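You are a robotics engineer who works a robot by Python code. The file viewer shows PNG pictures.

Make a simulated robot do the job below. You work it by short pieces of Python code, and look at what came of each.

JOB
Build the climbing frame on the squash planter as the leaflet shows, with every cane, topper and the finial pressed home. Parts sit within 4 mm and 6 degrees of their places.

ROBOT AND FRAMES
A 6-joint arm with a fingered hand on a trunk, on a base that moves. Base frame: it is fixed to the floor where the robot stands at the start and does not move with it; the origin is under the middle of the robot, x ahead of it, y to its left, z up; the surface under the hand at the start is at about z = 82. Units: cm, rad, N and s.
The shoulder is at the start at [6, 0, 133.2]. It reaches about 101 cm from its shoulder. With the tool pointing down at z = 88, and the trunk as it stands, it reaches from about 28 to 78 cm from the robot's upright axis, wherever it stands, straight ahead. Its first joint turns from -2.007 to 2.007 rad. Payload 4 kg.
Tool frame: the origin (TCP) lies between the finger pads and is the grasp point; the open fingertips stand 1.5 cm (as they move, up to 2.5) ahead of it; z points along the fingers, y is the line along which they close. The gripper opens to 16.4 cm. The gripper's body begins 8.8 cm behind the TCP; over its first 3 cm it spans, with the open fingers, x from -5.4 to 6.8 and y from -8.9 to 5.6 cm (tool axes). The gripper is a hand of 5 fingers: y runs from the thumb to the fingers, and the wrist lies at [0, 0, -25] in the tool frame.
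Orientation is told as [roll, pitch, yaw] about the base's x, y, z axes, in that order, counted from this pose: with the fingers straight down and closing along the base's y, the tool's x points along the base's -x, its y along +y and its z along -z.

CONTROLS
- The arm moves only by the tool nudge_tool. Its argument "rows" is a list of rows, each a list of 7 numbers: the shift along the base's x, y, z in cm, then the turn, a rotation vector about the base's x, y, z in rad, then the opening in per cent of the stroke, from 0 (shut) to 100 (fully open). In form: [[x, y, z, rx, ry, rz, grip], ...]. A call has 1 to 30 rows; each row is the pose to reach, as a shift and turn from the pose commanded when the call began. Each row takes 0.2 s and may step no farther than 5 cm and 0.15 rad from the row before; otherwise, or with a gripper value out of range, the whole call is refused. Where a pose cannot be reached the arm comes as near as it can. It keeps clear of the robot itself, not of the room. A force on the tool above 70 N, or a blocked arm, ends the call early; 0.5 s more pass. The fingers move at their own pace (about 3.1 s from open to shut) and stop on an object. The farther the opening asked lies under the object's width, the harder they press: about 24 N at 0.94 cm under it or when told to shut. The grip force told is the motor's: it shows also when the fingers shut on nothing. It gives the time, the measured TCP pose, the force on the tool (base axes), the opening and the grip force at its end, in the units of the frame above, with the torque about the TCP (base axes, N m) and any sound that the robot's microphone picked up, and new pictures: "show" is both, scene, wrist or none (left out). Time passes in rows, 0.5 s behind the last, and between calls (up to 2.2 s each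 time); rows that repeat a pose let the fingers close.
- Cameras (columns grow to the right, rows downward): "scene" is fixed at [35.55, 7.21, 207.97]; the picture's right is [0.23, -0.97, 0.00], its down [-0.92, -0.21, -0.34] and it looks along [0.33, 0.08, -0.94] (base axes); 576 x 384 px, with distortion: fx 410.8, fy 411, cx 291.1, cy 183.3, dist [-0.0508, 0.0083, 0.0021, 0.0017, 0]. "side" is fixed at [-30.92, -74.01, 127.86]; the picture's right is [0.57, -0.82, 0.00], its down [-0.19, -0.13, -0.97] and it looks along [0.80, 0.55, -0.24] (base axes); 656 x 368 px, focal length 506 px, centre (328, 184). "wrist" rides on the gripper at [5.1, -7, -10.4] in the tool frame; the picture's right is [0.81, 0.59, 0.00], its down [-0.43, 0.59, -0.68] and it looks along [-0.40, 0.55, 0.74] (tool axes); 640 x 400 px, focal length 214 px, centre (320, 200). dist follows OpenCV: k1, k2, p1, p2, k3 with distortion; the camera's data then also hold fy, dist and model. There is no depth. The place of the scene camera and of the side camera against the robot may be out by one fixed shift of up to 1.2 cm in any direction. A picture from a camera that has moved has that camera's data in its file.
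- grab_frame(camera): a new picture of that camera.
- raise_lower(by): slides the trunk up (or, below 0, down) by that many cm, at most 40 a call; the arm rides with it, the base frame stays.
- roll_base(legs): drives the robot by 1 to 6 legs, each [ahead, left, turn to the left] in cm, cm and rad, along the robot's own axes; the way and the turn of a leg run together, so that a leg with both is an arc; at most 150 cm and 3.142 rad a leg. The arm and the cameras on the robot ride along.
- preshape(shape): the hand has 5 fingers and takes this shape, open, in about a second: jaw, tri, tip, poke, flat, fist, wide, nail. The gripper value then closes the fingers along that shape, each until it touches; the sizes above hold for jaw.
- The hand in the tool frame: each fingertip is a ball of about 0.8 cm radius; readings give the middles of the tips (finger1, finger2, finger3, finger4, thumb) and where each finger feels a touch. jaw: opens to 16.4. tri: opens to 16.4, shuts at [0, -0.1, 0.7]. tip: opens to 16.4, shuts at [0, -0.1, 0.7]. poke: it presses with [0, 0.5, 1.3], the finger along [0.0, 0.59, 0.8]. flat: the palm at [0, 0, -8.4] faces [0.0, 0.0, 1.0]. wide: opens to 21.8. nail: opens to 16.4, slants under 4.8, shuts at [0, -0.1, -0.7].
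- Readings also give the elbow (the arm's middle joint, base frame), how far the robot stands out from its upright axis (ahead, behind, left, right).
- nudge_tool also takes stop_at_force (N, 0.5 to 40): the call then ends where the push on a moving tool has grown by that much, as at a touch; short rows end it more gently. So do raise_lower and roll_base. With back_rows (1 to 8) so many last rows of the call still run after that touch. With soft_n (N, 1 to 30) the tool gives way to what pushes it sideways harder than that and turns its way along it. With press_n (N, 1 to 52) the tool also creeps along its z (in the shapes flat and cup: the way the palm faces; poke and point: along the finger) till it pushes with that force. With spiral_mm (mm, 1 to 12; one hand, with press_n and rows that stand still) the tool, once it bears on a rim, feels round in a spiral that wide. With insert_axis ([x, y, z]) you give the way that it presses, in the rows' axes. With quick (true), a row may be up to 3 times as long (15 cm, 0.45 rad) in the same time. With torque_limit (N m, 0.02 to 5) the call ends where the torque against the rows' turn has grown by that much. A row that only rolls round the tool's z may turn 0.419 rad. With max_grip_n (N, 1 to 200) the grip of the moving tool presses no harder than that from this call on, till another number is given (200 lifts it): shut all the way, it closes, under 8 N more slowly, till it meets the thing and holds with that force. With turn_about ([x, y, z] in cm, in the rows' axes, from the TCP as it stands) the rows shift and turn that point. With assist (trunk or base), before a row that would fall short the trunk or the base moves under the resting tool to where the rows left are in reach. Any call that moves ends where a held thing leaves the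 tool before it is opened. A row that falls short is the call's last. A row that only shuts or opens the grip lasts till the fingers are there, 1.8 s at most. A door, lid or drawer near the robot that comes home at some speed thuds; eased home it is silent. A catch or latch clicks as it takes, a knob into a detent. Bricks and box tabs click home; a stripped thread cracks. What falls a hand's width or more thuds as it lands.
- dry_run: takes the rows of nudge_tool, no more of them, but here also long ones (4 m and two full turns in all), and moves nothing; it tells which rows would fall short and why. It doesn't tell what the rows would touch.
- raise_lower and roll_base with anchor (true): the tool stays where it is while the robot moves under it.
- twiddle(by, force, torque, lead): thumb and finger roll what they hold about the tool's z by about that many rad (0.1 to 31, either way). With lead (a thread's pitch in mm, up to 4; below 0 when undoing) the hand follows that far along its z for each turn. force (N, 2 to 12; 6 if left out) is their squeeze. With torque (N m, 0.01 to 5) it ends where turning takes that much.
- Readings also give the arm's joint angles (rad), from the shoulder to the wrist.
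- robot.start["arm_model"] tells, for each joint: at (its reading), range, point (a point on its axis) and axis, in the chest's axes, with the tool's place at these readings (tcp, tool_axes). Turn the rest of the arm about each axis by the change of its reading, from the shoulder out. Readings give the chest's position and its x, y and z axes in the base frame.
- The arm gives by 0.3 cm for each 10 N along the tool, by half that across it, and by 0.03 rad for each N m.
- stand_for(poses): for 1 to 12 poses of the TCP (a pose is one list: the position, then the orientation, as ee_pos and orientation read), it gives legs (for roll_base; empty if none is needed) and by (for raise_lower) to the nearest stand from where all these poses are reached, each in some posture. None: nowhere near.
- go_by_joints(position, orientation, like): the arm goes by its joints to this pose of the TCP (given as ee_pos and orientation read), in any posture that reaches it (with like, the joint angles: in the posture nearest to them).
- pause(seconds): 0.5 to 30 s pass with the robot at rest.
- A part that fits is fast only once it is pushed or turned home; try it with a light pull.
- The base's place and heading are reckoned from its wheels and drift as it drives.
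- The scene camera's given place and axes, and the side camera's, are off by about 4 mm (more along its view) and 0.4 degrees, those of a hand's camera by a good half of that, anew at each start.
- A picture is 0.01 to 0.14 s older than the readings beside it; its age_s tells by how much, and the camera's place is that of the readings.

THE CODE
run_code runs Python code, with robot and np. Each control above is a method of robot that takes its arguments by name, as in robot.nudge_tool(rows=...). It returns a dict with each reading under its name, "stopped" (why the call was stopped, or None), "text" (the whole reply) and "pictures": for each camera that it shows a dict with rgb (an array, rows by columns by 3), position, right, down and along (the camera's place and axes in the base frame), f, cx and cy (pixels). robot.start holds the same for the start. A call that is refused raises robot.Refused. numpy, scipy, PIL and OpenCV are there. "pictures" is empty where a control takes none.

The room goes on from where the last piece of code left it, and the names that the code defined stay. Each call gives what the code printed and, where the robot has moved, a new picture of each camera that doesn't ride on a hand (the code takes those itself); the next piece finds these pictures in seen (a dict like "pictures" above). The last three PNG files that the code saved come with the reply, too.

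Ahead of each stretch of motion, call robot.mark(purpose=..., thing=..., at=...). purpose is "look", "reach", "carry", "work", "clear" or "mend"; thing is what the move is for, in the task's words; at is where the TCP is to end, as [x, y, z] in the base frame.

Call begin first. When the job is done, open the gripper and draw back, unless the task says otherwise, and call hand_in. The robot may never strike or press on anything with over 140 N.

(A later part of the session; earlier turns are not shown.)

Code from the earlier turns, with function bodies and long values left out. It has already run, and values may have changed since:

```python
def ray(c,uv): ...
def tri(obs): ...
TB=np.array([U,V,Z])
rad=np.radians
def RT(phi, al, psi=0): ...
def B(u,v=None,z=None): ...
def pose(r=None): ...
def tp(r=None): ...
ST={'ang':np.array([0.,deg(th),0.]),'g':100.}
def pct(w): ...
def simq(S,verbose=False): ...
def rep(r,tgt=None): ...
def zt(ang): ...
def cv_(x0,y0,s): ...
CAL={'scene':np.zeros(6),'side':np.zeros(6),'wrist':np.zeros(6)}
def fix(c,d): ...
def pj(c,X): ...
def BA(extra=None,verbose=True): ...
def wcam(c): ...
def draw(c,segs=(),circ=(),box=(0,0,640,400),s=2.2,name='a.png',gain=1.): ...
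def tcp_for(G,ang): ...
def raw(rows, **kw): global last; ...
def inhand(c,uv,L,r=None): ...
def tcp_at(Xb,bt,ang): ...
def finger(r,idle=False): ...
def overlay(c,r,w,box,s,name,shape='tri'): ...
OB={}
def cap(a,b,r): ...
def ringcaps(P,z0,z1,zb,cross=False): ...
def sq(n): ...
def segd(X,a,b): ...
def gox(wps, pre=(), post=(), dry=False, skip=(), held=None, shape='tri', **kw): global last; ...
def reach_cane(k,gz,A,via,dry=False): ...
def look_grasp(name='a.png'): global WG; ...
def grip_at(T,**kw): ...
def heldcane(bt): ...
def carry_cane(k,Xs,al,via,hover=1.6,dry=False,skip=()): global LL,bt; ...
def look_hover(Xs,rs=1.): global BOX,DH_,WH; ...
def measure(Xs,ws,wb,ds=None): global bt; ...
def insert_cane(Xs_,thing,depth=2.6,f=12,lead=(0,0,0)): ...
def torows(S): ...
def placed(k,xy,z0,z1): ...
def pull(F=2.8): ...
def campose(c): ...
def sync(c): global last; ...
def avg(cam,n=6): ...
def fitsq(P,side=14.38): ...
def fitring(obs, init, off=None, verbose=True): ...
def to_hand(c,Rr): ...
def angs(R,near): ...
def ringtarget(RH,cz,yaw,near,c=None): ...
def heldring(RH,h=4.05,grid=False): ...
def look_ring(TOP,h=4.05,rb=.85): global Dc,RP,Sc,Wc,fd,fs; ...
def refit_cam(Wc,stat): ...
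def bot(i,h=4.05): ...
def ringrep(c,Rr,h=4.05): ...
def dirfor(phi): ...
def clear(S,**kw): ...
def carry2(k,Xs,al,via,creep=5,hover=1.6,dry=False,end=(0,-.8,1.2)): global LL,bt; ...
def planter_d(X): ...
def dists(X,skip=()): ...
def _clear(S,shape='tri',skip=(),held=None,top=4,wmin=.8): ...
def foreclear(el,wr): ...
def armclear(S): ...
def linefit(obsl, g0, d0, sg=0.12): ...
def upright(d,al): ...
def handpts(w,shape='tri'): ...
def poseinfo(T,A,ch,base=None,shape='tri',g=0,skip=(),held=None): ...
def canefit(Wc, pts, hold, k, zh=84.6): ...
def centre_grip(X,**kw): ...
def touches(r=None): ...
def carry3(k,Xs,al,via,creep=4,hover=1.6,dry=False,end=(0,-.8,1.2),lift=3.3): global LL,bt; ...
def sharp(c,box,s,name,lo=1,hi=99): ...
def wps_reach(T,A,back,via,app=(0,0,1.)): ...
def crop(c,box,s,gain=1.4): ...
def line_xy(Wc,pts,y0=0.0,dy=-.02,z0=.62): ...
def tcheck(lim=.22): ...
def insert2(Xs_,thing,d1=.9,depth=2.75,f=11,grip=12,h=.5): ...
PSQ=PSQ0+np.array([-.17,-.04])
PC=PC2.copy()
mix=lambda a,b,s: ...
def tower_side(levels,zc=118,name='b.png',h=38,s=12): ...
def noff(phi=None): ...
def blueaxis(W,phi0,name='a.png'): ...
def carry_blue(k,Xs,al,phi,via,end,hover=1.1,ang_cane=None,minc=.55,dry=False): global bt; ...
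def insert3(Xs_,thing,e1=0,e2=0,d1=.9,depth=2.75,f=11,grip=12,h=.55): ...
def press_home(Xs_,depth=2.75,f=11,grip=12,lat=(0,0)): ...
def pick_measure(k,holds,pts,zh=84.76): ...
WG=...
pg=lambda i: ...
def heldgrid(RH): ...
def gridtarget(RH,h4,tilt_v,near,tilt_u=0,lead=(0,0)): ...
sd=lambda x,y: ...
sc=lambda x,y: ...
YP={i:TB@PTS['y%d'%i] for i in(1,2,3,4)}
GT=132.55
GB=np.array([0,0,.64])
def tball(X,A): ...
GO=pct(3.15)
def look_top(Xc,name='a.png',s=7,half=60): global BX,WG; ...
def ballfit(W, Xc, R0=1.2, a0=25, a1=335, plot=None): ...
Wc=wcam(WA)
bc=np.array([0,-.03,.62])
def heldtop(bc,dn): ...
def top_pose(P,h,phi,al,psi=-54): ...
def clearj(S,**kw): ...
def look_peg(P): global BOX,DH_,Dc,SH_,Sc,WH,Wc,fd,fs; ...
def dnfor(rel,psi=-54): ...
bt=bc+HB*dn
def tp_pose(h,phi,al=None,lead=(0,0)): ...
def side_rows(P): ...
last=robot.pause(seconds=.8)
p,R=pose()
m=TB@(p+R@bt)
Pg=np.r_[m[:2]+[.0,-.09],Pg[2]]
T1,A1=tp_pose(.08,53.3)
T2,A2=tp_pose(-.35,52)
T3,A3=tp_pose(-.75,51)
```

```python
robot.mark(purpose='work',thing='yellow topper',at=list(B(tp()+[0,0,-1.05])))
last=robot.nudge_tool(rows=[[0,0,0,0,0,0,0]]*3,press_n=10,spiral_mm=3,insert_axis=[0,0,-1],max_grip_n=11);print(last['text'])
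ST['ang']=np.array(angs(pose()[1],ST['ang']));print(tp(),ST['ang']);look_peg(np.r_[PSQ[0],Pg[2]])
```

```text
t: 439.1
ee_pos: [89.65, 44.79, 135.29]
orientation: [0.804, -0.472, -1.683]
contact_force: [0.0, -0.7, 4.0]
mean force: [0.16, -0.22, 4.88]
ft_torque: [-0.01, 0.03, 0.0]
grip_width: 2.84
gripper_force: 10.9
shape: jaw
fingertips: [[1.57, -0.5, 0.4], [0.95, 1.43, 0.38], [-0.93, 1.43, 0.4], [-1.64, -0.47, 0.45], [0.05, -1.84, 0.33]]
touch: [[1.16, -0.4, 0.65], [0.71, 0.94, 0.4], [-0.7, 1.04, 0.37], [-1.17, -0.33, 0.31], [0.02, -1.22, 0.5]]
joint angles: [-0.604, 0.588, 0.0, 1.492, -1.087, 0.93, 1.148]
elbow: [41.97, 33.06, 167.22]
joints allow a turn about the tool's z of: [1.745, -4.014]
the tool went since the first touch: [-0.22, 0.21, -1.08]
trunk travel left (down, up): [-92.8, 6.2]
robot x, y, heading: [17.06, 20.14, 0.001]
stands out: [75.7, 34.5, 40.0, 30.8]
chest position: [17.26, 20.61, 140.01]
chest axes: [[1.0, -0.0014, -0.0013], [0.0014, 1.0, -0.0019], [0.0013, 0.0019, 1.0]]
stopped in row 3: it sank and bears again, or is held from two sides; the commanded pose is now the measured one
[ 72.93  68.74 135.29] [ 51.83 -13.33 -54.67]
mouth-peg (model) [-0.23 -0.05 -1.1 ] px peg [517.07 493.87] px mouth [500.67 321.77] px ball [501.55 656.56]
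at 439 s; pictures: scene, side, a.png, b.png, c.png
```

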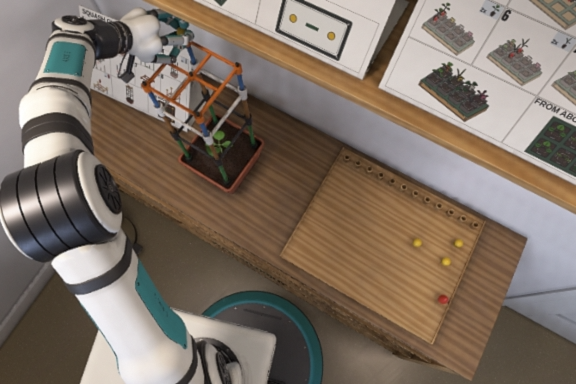

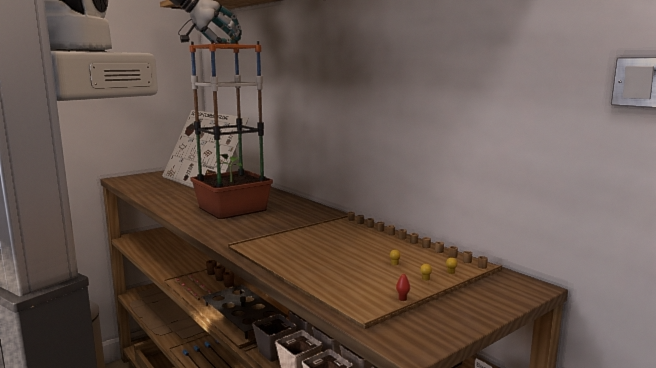

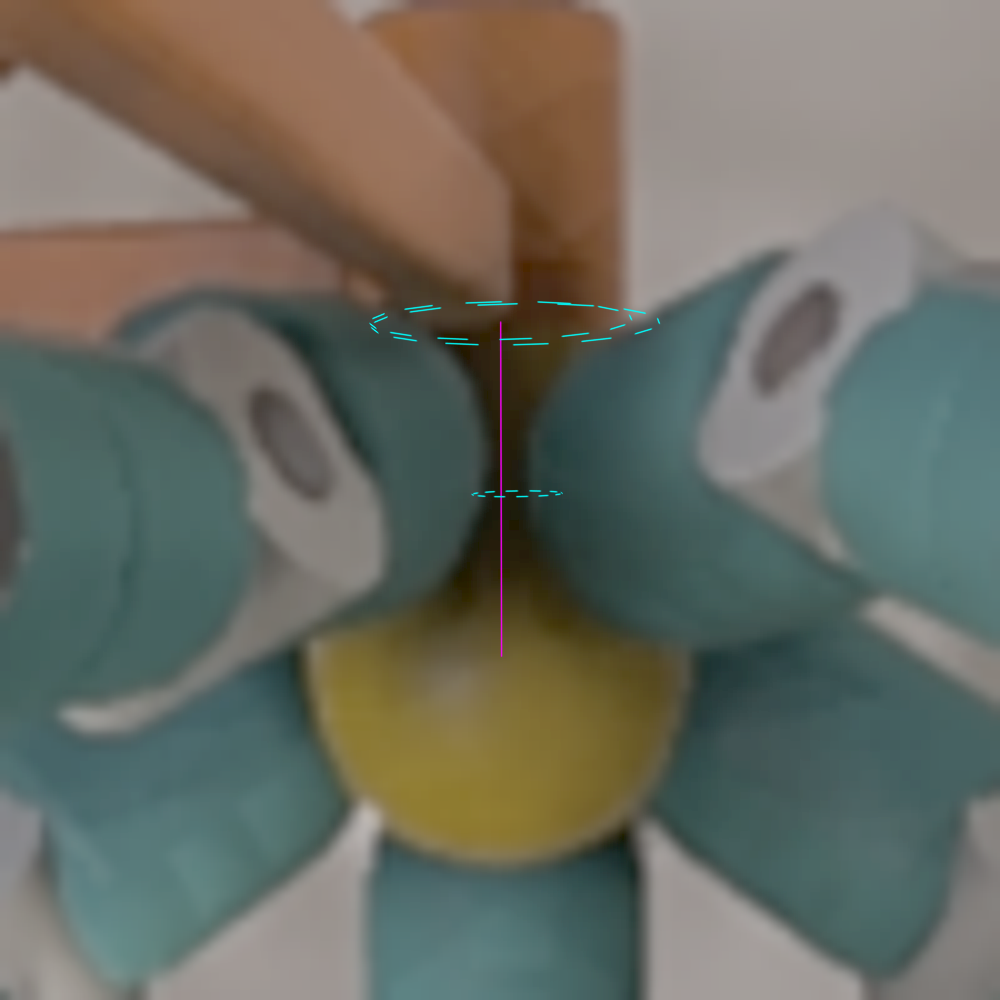

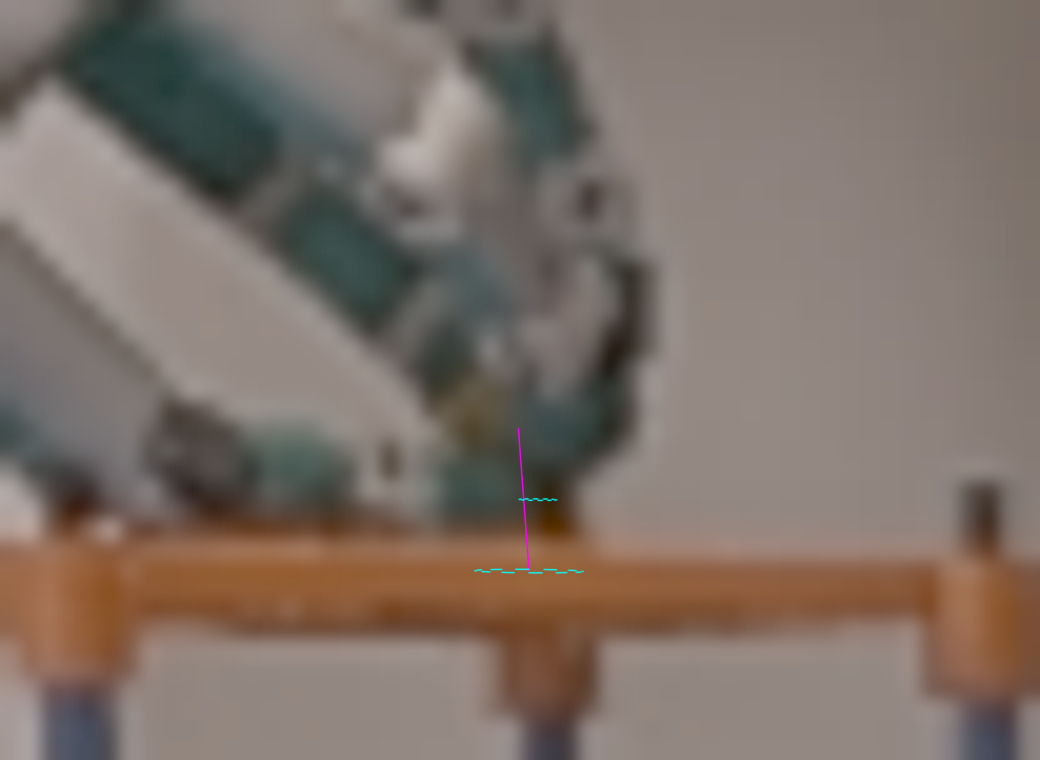

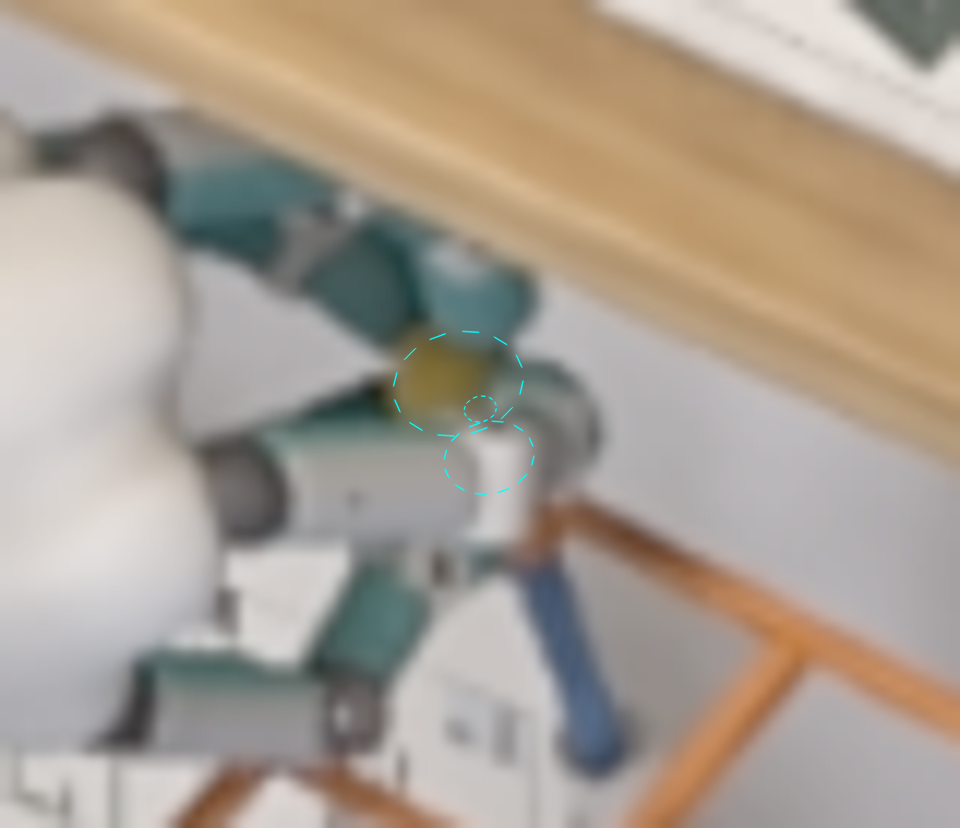

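```python
p,R=pose();bcw=TB@(p+R@bc);a=ST['ang'].copy()
def ball_pose(X,A): return np.array(X)-TB@RT(*A)@bc
A1=(49.5,a[1],a[2]);wps=[(ball_pose(bcw+[.04,0,-.1],A1),A1,0,.15),(ball_pose(bcw+[.04,0,-.85],A1),A1,0,.25)]
r=gox(wps,blend=.05,shape='jaw',skip=['y1','o'],stop_at_force=11,wmax=.3);print(r['text']);look_peg(np.r_[PSQ[0],Pg[2]])
```

```text
rows 7 maxdq 0.02 lim [1.35 0.9  1.07 1.78 0.48 1.85] j6 [0.92 0.93] clear [('b1', (0.56, 1, 6.0)), ('shelf', (1.47, 6, 2.0)), ('b2', (2.39, 7, 6.0)), ('w', (8.29, 5, 6.0)), ('forearm-shelf', (9.94, 0, 0))]
t 441.0 uvz [ 72.95  68.82 134.98] err [0.   0.04 0.59] rot err [ 0.21 -0.36  0.02] F [ 0.87  0.58 12.6 ] T [0.02 0.02 0.04] w 2.79 gf 11.3 
    touch: [[1.12, -0.52, 0.78], [0.63, 1.12, 0.41], [-0.72, 1.16, 0.41], [-1.28, -0.32, 0.42], [0.04, -1.14, 0.48]]
    joints allow a turn about the tool's z of: [1.92, -4.014]
    heard: snap
t: 441.0
ee_pos: [89.7, 44.86, 134.98]
orientation: [0.769, -0.451, -1.667]
contact_force: [1.0, 0.3, 12.6]
ft_torque: [0.02, 0.01, 0.04]
grip_width: 2.79
gripper_force: 11.3
shape: jaw
fingertips: [[1.63, -0.43, 0.38], [0.89, 1.5, 0.41], [-1.07, 1.56, 0.43], [-1.8, -0.41, 0.38], [0.06, -1.64, 0.44]]
touch: [[1.12, -0.52, 0.78], [0.63, 1.12, 0.41], [-0.72, 1.16, 0.41], [-1.28, -0.32, 0.42], [0.04, -1.14, 0.48]]
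joint angles: [-0.593, 0.59, 0.0, 1.478, -1.033, 0.918, 1.105]
elbow: [41.89, 33.08, 167.23]
joints allow a turn about the tool's z of: [1.92, -4.014]
trunk travel left (down, up): [-92.8, 6.2]
robot x, y, heading: [17.06, 20.14, 0.001]
stands out: [75.8, 34.5, 39.7, 30.8]
chest position: [17.03, 20.57, 140.02]
chest axes: [[1.0, -0.0014, -0.0005], [0.0014, 1.0, -0.0017], [0.0005, 0.0017, 1.0]]
heard: snap
mouth-peg (model) [-0.31  0.01 -1.33] px peg [513.11 510.94] px mouth [500.67 301.77] px ball [501.55 636.56]
at 441 s; pictures: scene, side, a.png, b.png, c.png
```

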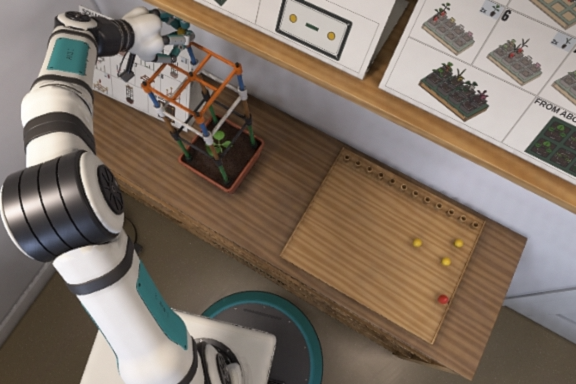

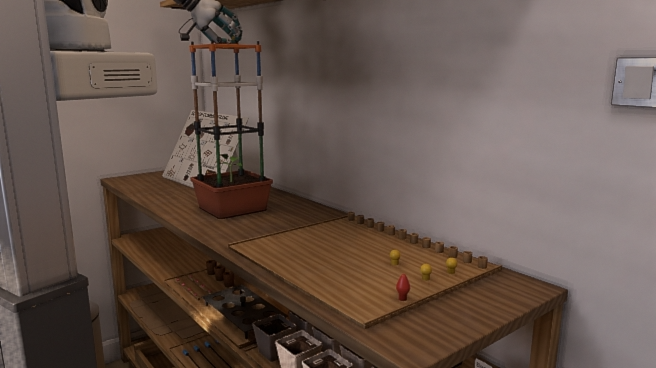

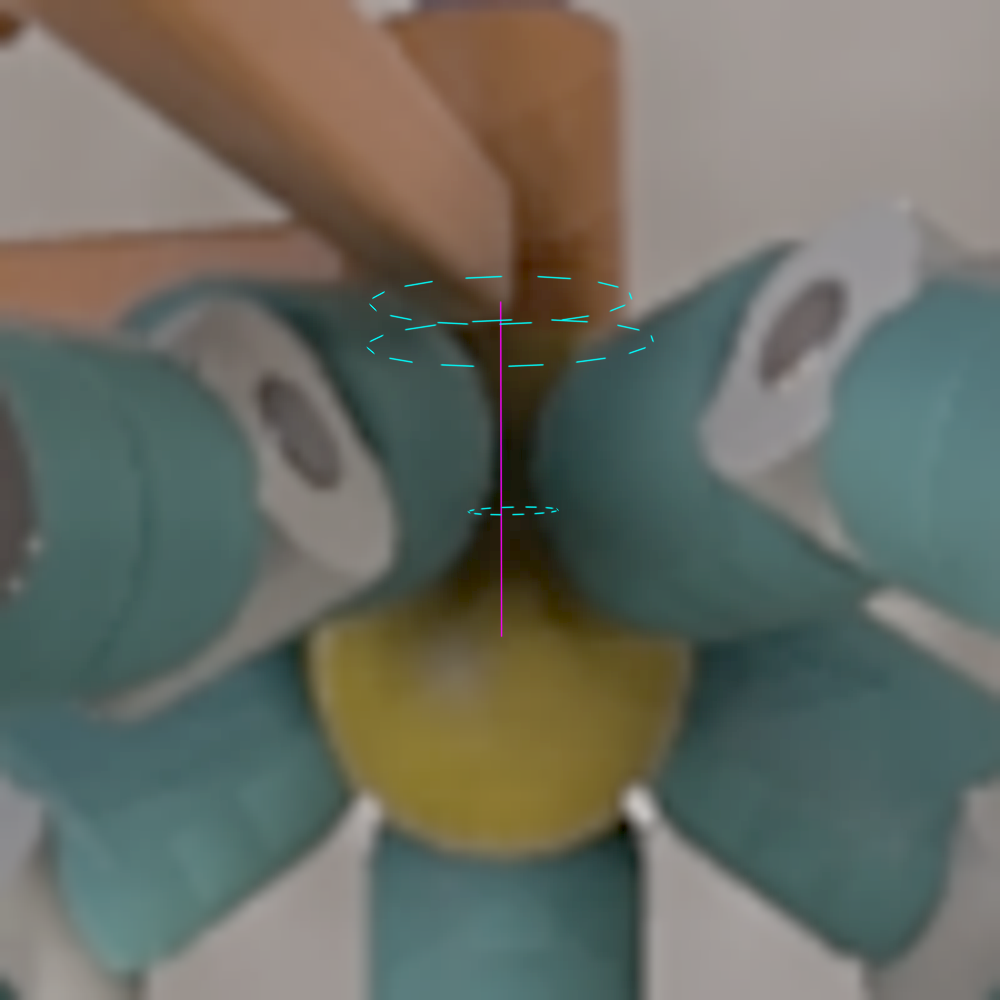

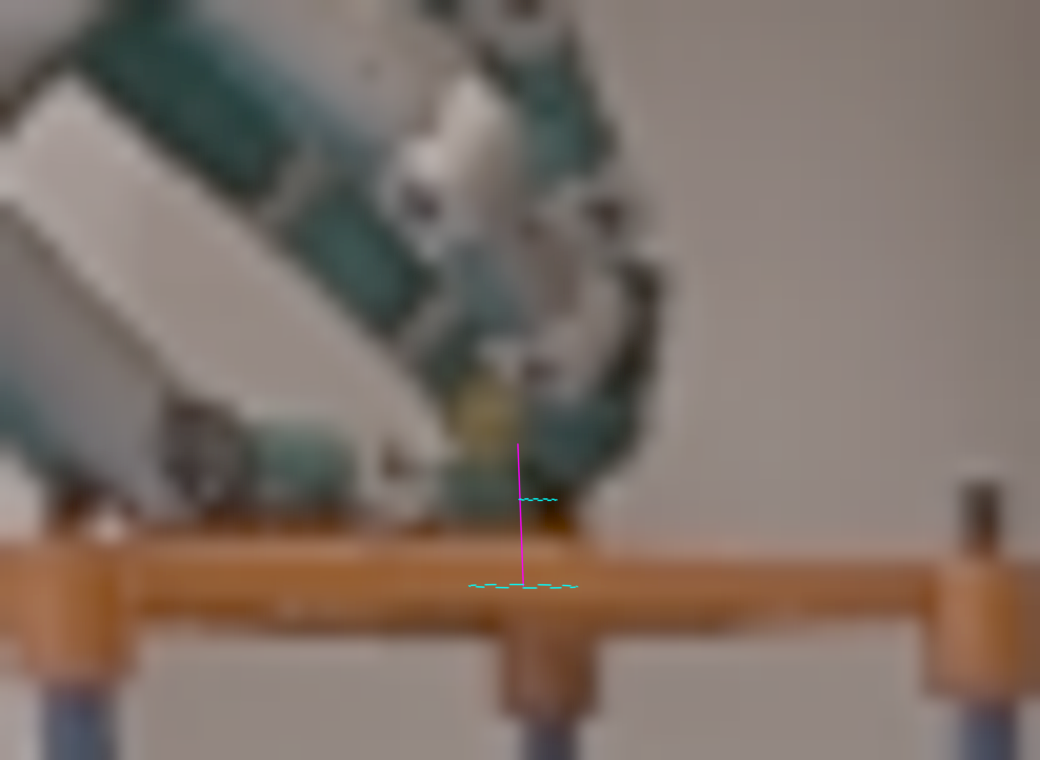

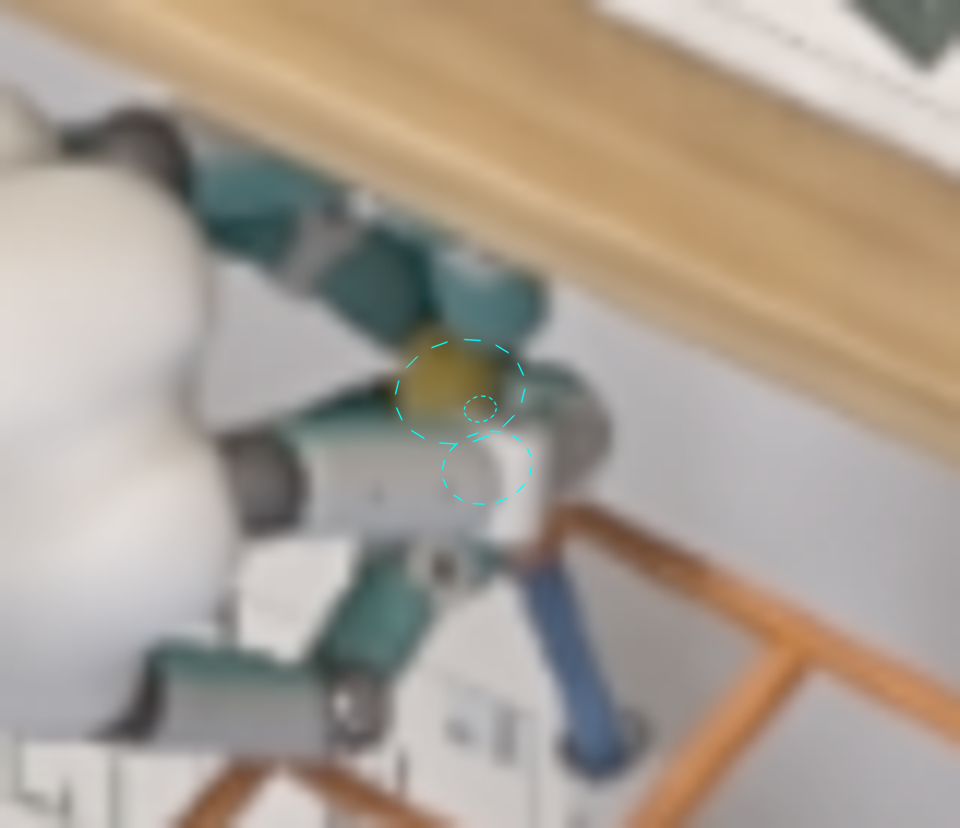

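```python
OB['y1']=[cap([*PSQ[0],133.5],[*PSQ[0],134.85],.86),cap([*PSQ[0],134.85],[*PSQ[0],134.85],1.2)]
a0=ST['ang'].copy();p=tp();hz=np.array([np.cos(rad(a0[1])),np.sin(rad(a0[1])),0])
YC={i:np.r_[YP[i][:2]+[.08,-.15],85.0] for i in YP}
A=(47,-56,-54);k='y2';TG=tball(YC[2],A);T=TG-3*zt(A)+[0,0,3.2]
ST['g']=GO
wps=[(p+[0,0,.35]-2.6*hz+[0,0,1.3],None,GO,1.5),(p-8*hz+[0,-1,4.],None,GO,3),((63,50,139),(50,-22,-54),GO),((62,32,126),(49,-36,-54),GO),(T+[-2,4,7],A,GO),(T,A,GO,2.)]
S=gox(wps,dry=True,blend=3,shape='jaw');print(clear(S,shape='jaw',top=7));print(S.round(1));ST['g']=0
```

```text
rows 28 maxdq 0.12 lim [1.26 0.4  0.16 0.56 0.4  0.67] j6 [0.68 1.01] clear [('y1', (0.25, 3, 0.0)), ('o', (0.66, 5, 0.0)), ('shelf', (1.32, 6, 0.0)), ('b1', (2.42, 1, 0.0)), ('forearm-shelf', (11.11, 0, 0))]
[('y1', (0.25, 3, 0.0)), ('o', (0.66, 5, 0.0)), ('shelf', (1.32, 6, 0.0)), ('b1', (2.42, 1, 0.0)), ('b3', (3.32, 1, 8.3)), ('y2', (3.37, 1, 27.0)), ('b2', (3.82, 7, 0.0)), ('forearm-shelf', (11.11, 0, 0))]
[[ 71.8  69.1 135.7  49.5 -13.3 -54.7  19.2]
 [ 70.3  69.4 136.7  49.5 -13.3 -54.7  19.2]
 [ 67.7  69.5 137.8  49.5 -13.3 -54.7  19.2]
 [ 65.1  68.2 138.9  49.5 -13.9 -54.6  19.2]
 [ 64.5  64.2 139.   49.6 -15.7 -54.5  19.2]
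 [ 64.1  60.  139.   49.7 -17.6 -54.3  19.2]
 [ 63.6  55.9 139.   49.9 -19.4 -54.2  19.2]
 [ 63.2  51.7 138.9  49.9 -21.3 -54.1  19.2]
 [ 62.9  47.8 137.4  49.9 -23.7 -54.   19.2]
 [ 62.7  44.5 135.   49.7 -26.3 -54.   19.2]
 [ 62.5  41.1 132.6  49.5 -28.9 -54.   19.2]
 [ 62.3  37.7 130.1  49.3 -31.6 -54.   19.2]
 [ 62.1  34.3 127.7  49.1 -34.2 -54.   19.2]
 [ 62.3  31.1 125.1  48.9 -36.6 -54.   19.2]
 [ 62.9  28.  122.2  48.7 -38.6 -54.   19.2]
 [ 63.6  25.  119.4  48.5 -40.6 -54.   19.2]
 [ 64.3  22.  116.6  48.3 -42.6 -54.   19.2]
 [ 65.   19.  113.8  48.1 -44.6 -54.   19.2]
 [ 65.7  16.1 110.9  47.9 -46.6 -54.   19.2]
 [ 66.4  13.1 108.1  47.7 -48.6 -54.   19.2]
 [ 67.1  10.1 105.3  47.5 -50.6 -54.   19.2]
 [ 67.8   7.1 102.4  47.3 -52.6 -54.   19.2]
 [ 68.5   4.1  99.6  47.1 -54.6 -54.   19.2]
 [ 69.1   1.8  97.1  47.  -55.8 -54.   19.2]
 [ 69.7   0.6  95.1  47.  -56.  -54.   19.2]
 [ 70.1  -0.4  93.4  47.  -56.  -54.   19.2]
 [ 70.6  -1.3  91.8  47.  -56.  -54.   19.2]
 [ 70.9  -2.   90.7  47.  -56.  -54.   19.2]]
at 441 s; pictures: none, as the robot has not moved
```

```python
robot.mark(purpose='reach',thing='yellow topper',at=list(B(TG)))
raw([[0,0,.6,0],[0,0,.75,GO],[0,0,.75,GO]])
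gox(wps,blend=3,shape='jaw');look_top(YC[2]);WA=WG
o,v,ar=ballfit(WA,YC[2]);X1=TB@(o+v*(85.0-o[2])/v[2]);print(X1,'R',ar*np.linalg.norm(B(X1)-o))
tower_side([(GT,.95),(GT-2,.9),(134.8,1.2)],zc=131,h=22,s=14)
DH_=avg('side',30);Dc=fix(DH_,CAL['side']);c=pj(Dc,B(*PSQ[0],133.75));x0,y0=229,29
print(c);print(DH_['rgb'].astype(float)[y0:y0+24,x0:x0+13].mean(2).round().astype(int))
```

```text
t 441.9 uvz [ 72.96  68.78 135.1 ]  rot err [ 0.13 -0.04  0.15] F [-0.55  0.78  0.5 ] T [-0.02  0.    0.  ] w 3.12 gf 0.0 
    touch: [[0.94, -0.14, 0.49], [0.57, 1.08, 0.45], [-0.82, 0.98, 0.5], [-1.3, -0.29, 0.54], -]
    joints allow a turn about the tool's z of: [1.92, -4.014]
rows 28 maxdq 0.13 lim [1.26 0.39 0.16 0.55 0.4  0.67] j6 [0.68 1.02] clear [('y1', (0.3, 3, 0.0)), ('o', (0.71, 5, 0.0)), ('shelf', (1.26, 6, 0.0)), ('b1', (2.42, 1, 0.0)), ('forearm-shelf', (11.08, 0, 0))]
t 448.7 uvz [70.87 -1.97 90.63] err [-0.06 -0.01 -0.05] rot err [-0.12 -0.06 -0.19] F [ 0.21 -0.35 -0.2 ] T [0.01 0.   0.01] w 3.17 gf 0.2 
    joints allow a turn about the tool's z of: [0.698, -5.236]
n 24 rms 0.014 radius at that range 1.191 range 17.38
[72.07 -3.79 85.  ] R 1.158454045503464
[235.4   41.48]
[[ 90  89  89  89  89  89  89  88  88  89  89  89  89]
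 [ 90  90  90  89  89  90  89  89  89  90  90  90  90]
 [ 91  91  91  91  90  90  89  90  90  91  91  91  91]
 [ 92  92  92  92  91  90  90  90  91  91  91  92  92]
 [ 92  92  93  91  90  89  89  90  90  92  93  93  93]
 [ 93  93  93  89  88  89  89  88  90  92  93  93  93]
 [ 93  93  91  90 103 114 108 100  90  93  93  93  93]
 [ 93  91  90 105 114 114 103  95  72  81  94  93  93]
 [ 93  91  95 108 112 105  94  78  61  59  94  94  93]
 [ 93  91  92  99 104  96  82  69  56  49  81  93  92]
 [ 93  92  89  83  80  76  66  58  49  47  77  93  92]
 [ 93  92  91  73  64  61  56  52  45  48  86  92  91]
 [ 93  93  92  77  56  54  50  44  38  55  92  92  90]
 [ 93  93  94  92  83  91  74  56  44  77  92  90  90]
 [ 95  95  95  92  84  89  75  58  47  75  91  91  91]
 [ 80  80  81  83  80  82  76  71  67  80  92  90  88]
 [ 56  56  56  57  56  57  56  56  56  57  58  58  58]
 [ 57  58  58  58  58  57  58  57  57  56  55  56  55]
 [ 40  43  49  54  51  45  42  42  47  48  47  47  47]
 [ 45  46  47  50  46  54  46  43  46  53  60  61  60]
 [ 95  95  96  97  63  64  57  44  33  43  90  89  90]
 [ 92  92  93  95  63  62  58  47  32  40  92  89  89]
 [ 89  90  91  93  68  62  58  50  36  41  91  88  87]
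 [ 90  90  92  92  71  60  48  39  30  55  89  88  88]]
at 449 s; pictures: scene, side, a.png, b.png
```

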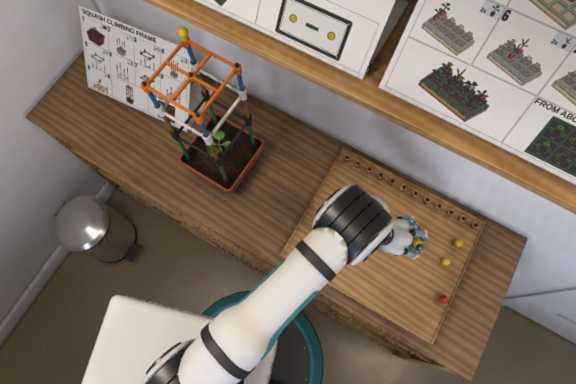

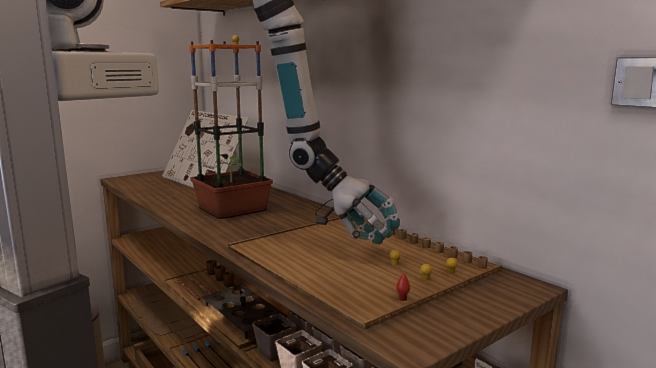

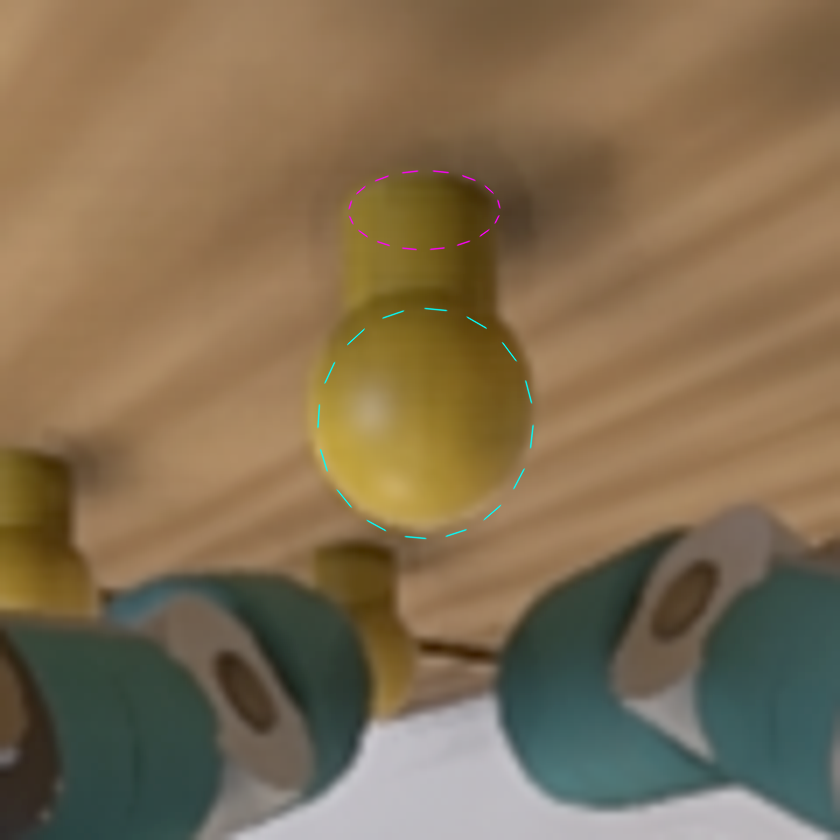

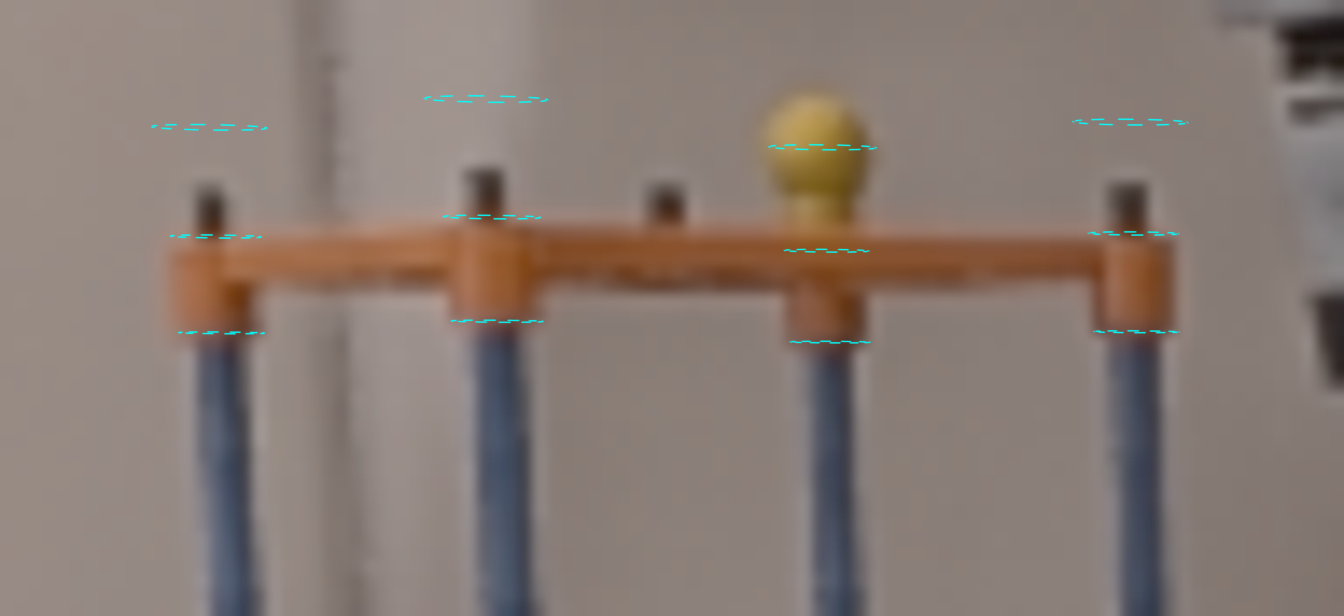

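```python
X1=TB@(o+v*1.185/ar);print(X1);TG=tball(X1+[0,0,.25],A)
gox([(TG-2.2*zt(A),A,GO,1.4),(TG,A,GO,.7)],blend=1.,shape='jaw',stop_at_force=3)
look_top(X1);WB=WG;print(last['fingertips'])
```

```text
[72.27 -4.09 84.86]
rows 6 maxdq 0.04 lim [1.35 1.28 0.88 0.54 0.73 0.67] j6 [0.66 0.69] clear [('y2', (-0.16, 1, 5.0)), ('board', (0.33, 1, 5.0)), ('y4', (6.23, 4, 5.0)), ('y3', (9.17, 3, 5.0)), ('forearm-shelf', (12.07, 0, 0))]
t 451.5 uvz [72.09 -3.88 85.68] err [ 0.08 -0.17  0.13] rot err [-0.12 -0.06 -0.19] F [ 0.72 -0.31 -0.4 ] T [-0.01  0.04  0.01] w 3.17 gf 0.1 
    joints allow a turn about the tool's z of: [0.698, -5.236]
[[2.33, -0.71, 0.57], [1.42, 1.94, 0.61], [-1.41, 1.89, 0.62], [-2.24, -0.67, 0.72], [0.04, -2.31, 0.64]]
at 452 s; pictures: scene, side, a.png
```

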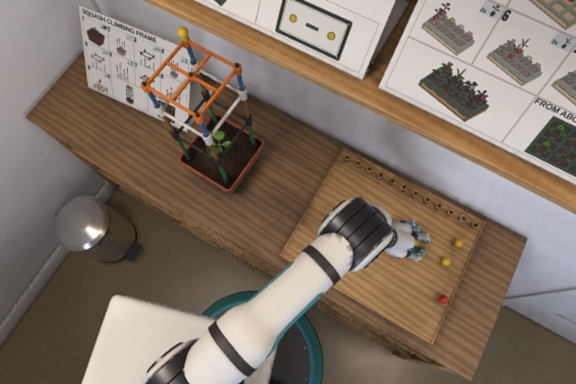

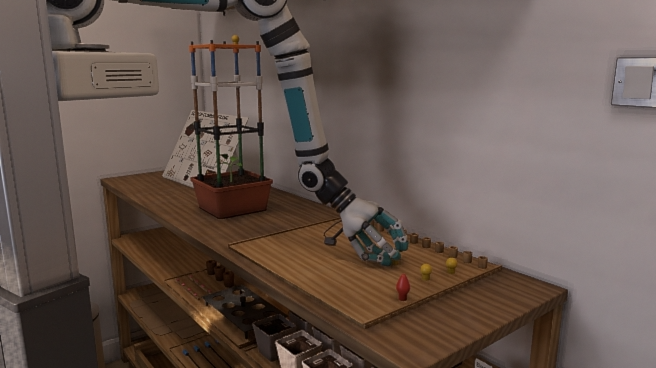

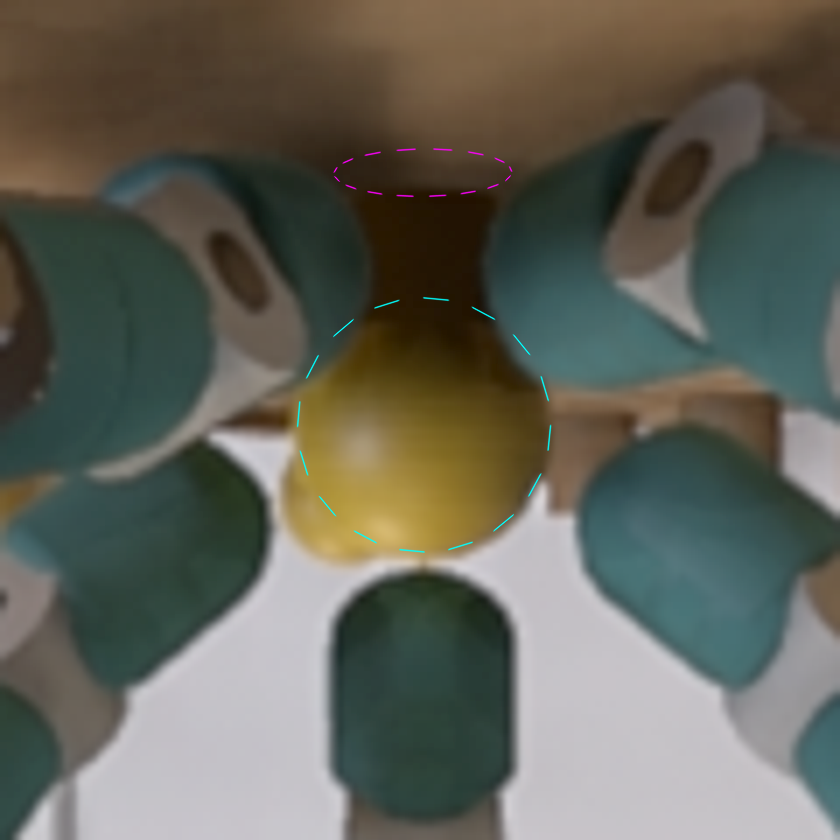

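```python
cw2=cv_(BX[0],BX[1],7);Wb=wcam(WB)
Xb,res=tri([(wcam(WA),pj(wcam(WA),o+17*v)),(Wb,cw2(423,434))]);p,R=pose()
print(TB@Xb,res,'in tool',R.T@(Xb-p),'shift',TB@(Xb-p-R@GB),'R',128/7/214*np.linalg.norm(Xb-Wb['position']))
```

```text
[72.13 -3.89 84.96] [0.01 0.01] in tool [ 0.28 -0.39  0.52] shift [-0.23  0.35 -0.27] R 1.165323394889224
at 452 s; pictures: none, as the robot has not moved
```

```python
oo,vv=ray(Wb,cw2(423,434));Xb=oo+14.3*vv
sh=TB@(Xb-p-R@np.array([0,-.03,.6]));print(TB@Xb,'in tool',R.T@(Xb-p),'shift',sh)
d=sh*[1,1,.85]
if np.linalg.norm(d)<.65:
    raw([[*(d*.4),pct(2.7)],[*d,0],[*d,0],[*d,0],[*d,0]],max_grip_n=7);print(last['fingertips'])
    look_top(TB@(pose()[0]+pose()[1]@bc));W_a=WG
```

```text
[72.5  -4.43 84.9 ] in tool [ 0.05 -0.06  1.05] shift [ 0.18 -0.23 -0.34]
t 452.9 uvz [72.23 -4.1  85.37]  rot err [-0.12 -0.06 -0.08] F [-0.79 -0.13  0.3 ] T [-0.01 -0.    0.02] w 2.06 gf 6.6 
    mean force: [0.18, -0.01, 0.47]
    touch: [[1.42, -0.57, 0.98], [0.73, 1.08, 0.75], [-0.71, 0.92, 0.67], [-1.01, -0.37, 0.61], [0.1, -1.25, 0.71]]
    joints allow a turn about the tool's z of: [0.698, -5.236]
[[1.77, -0.52, 0.63], [1.06, 1.47, 0.66], [-0.97, 1.43, 0.61], [-1.59, -0.56, 0.63], [0.01, -1.67, 0.6]]
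at 453 s; pictures: scene, side, a.png
```

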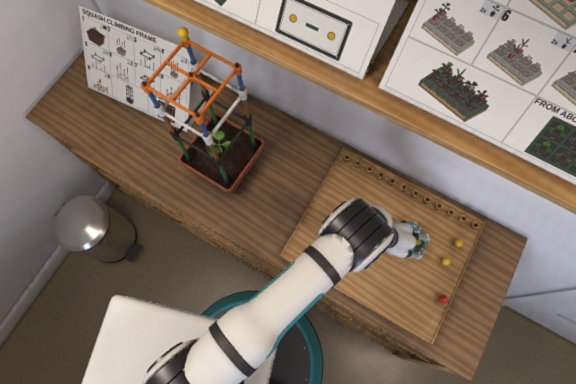

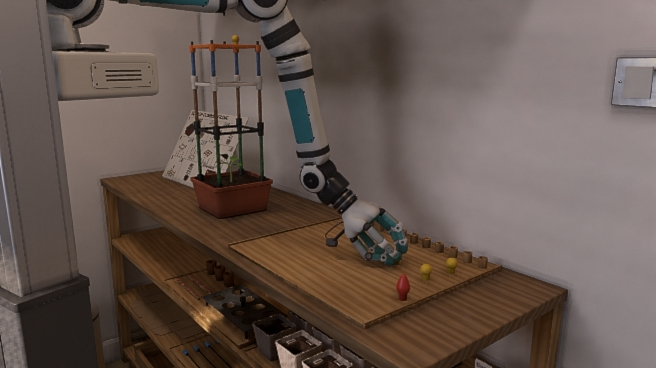

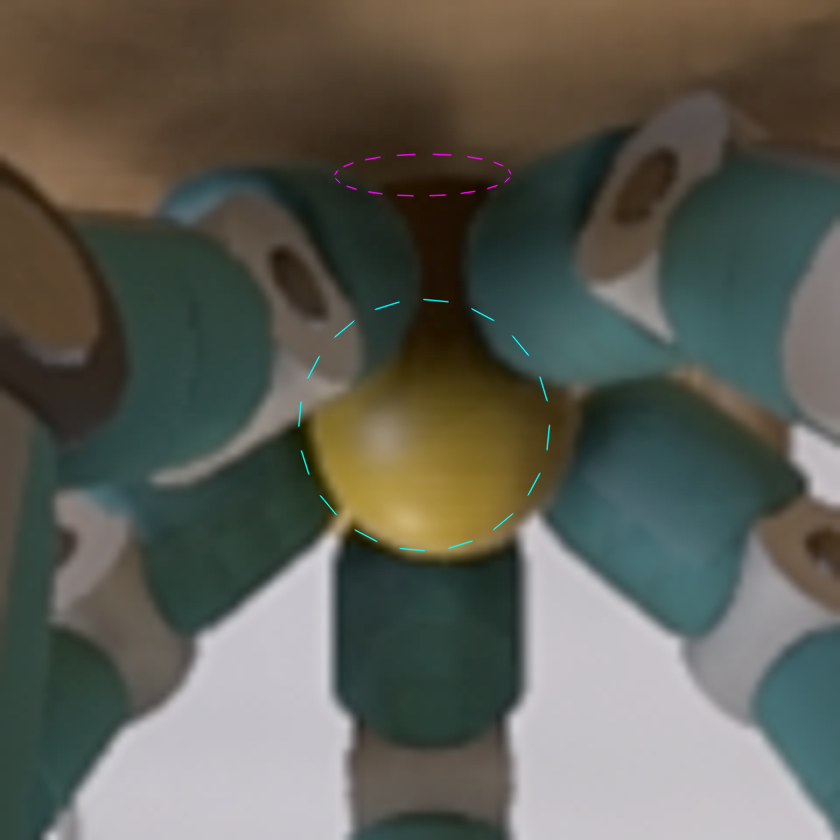

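```python
dn=dnfor(47);bt=bc+2.17*dn;PEG=133.75
robot.mark(purpose='carry',thing='yellow topper',at=list(B(*PSQ[1],136.8)))
raw([[0,0,.6,0],[-.2,.3,1.8,0],[-.6,.9,3.2,0]]);t=touches()
Th,Ah=top_pose(PSQ[1]+[-.08,0],.55,56,9);print(Th)
wps=[((68,5,100),(48,-52,-54),0),((63,30,127),(52,-22,-54),0),((62.5,44,138.4),(55,-2,-54),0),((66,53,138.2),(56,9,-54),0),(Th+[-2.2,-.35,.25],Ah,0),(Th,Ah,0,1.)]
S=gox(wps,dry=True,blend=4,shape='jaw',held=heldtop(bc,dn),skip=['y2'],acc=1.5);cl=clearj(S,held=heldtop(bc,dn),skip=['y2'],top=6);print(cl);print(simq(S)[1].round(2)[::3])
if all(t) and min(c[1][0] for c in cl)>.5 and simq(S)[0]['maxdq'].max()<.2:
    gox(wps,blend=4,shape='jaw',held=heldtop(bc,dn),skip=['y2'],acc=1.5);look_peg(PSQ[1]);DH_=avg('side',30);side_rows(np.r_[PSQ[1],PEG])
```

```text
t 454.0 uvz [71.62 -3.08 88.69]  rot err [-0.12 -0.06 -0.08] F [-0.51 -0.05  0.2 ] T [0.04 0.01 0.02] w 2.07 gf 6.9 
    touch: [[1.31, -0.48, 0.9], [0.71, 1.16, 0.67], [-0.71, 0.92, 0.6], [-1.05, -0.42, 0.58], [0.11, -1.21, 0.71]]
    joints allow a turn about the tool's z of: [0.698, -5.236]
[ 72.11  54.22 136.81]
rows 24 maxdq 0.13 lim [1.36 0.18 0.04 0.53 0.66 0.62] j6 [0.38 0.75] clear [('o', (0.62, 9, 23.0)), ('shelf', (1.35, 6, 23.0)), ('b4', (2.07, 9, 23.0)), ('b3', (2.95, 7, 23.0)), ('forearm-shelf', (12.14, 0, 0))]
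[('o', (0.62, 9, 23.0)), ('shelf', (1.35, 6, 23.0)), ('b4', (2.07, 9, 23.0)), ('b3', (2.95, 7, 23.0)), ('board', (4.72, 9, 0.0)), ('y4', (9.23, 4, 0.0)), ('forearm-shelf', (12.14, 0, 0))]
[[ 0.6   1.33  0.    1.6  -2.31  0.67  2.31]
 [ 0.52  1.13  0.    1.86 -2.33  0.72  2.37]
 [ 0.38  0.85  0.    2.16 -2.32  0.75  2.38]
 [ 0.21  0.55  0.    2.38 -2.26  0.72  2.3 ]
 [ 0.02  0.23  0.    2.51 -2.06  0.64  2.05]
 [-0.17 -0.03  0.    2.52 -1.76  0.58  1.67]
 [-0.33 -0.14  0.    2.42 -1.55  0.52  1.33]
 [-0.36  0.07  0.    2.21 -1.7   0.41  1.38]
 [-0.32  0.18  0.    2.11 -1.74  0.38  1.39]]
rows 24 maxdq 0.13 lim [1.36 0.18 0.04 0.53 0.66 0.62] j6 [0.38 0.75] clear [('o', (0.62, 9, 23.0)), ('shelf', (1.35, 6, 23.0)), ('b4', (2.07, 9, 23.0)), ('b3', (2.95, 7, 23.0)), ('forearm-shelf', (12.14, 0, 0))]
t 459.8 uvz [ 72.16  54.09 136.75] err [ 0.05 -0.13 -0.06] rot err [-0.08  0.07  0.08] F [-0.1  -0.03  0.5 ] T [-0.03  0.   -0.02] w 2.01 gf 6.6 
    touch: [[1.26, -0.54, 0.77], [0.82, 1.01, 0.69], [-0.67, 0.94, 0.59], [-0.98, -0.45, 0.65], [0.09, -1.26, 0.73]]
    joints allow a turn about the tool's z of: [1.571, -4.363]
mouth-peg (model) [-0.  -0.1  0.5] px peg [514.92 366.99] px mouth [500.44 444.75] px ball [501.55 776.56]
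peg px [257.36  39.94] x0,y0 251 31 mouth px [257.46  38.17]
[[ 61  62  60  76  47  27  19  13  15  15  16  18  16]
 [ 39  43  56 106  49  39  24  11  11  16  14  13  23]
 [ 30  40  41  63  43  46  30  22  14  30  32  35  59]
 [ 28  48  45  47  71  68  35  27  27  44  72  91  86]
 [ 30  45  46  45  55  59  39  31  29  36  65  87  85]
 [ 36  35  38  47  41  26  26  31  29  41  90  87  84]
 [ 42  41  49  35  20  20  28  31  28  40  91  87  84]
 [ 29  39  29  18  17  23  26  26  30  48  89  86  84]
 [  9  10  17  36  39  38  39  40  63  79  88  85  84]
 [ 29  33  62  94  90  88  93  90  94  90  87  85  85]
 [ 91  90  89  91  90  55  34  42  94  88  86  85  85]
 [ 85  85  84  86  89  48  11  28  93  88  86  85  85]
 [ 84  84  84  88  92  59  16  29  95  89  85  85  84]]
at 460 s; pictures: scene, side, a.png, b.png, c.png
```

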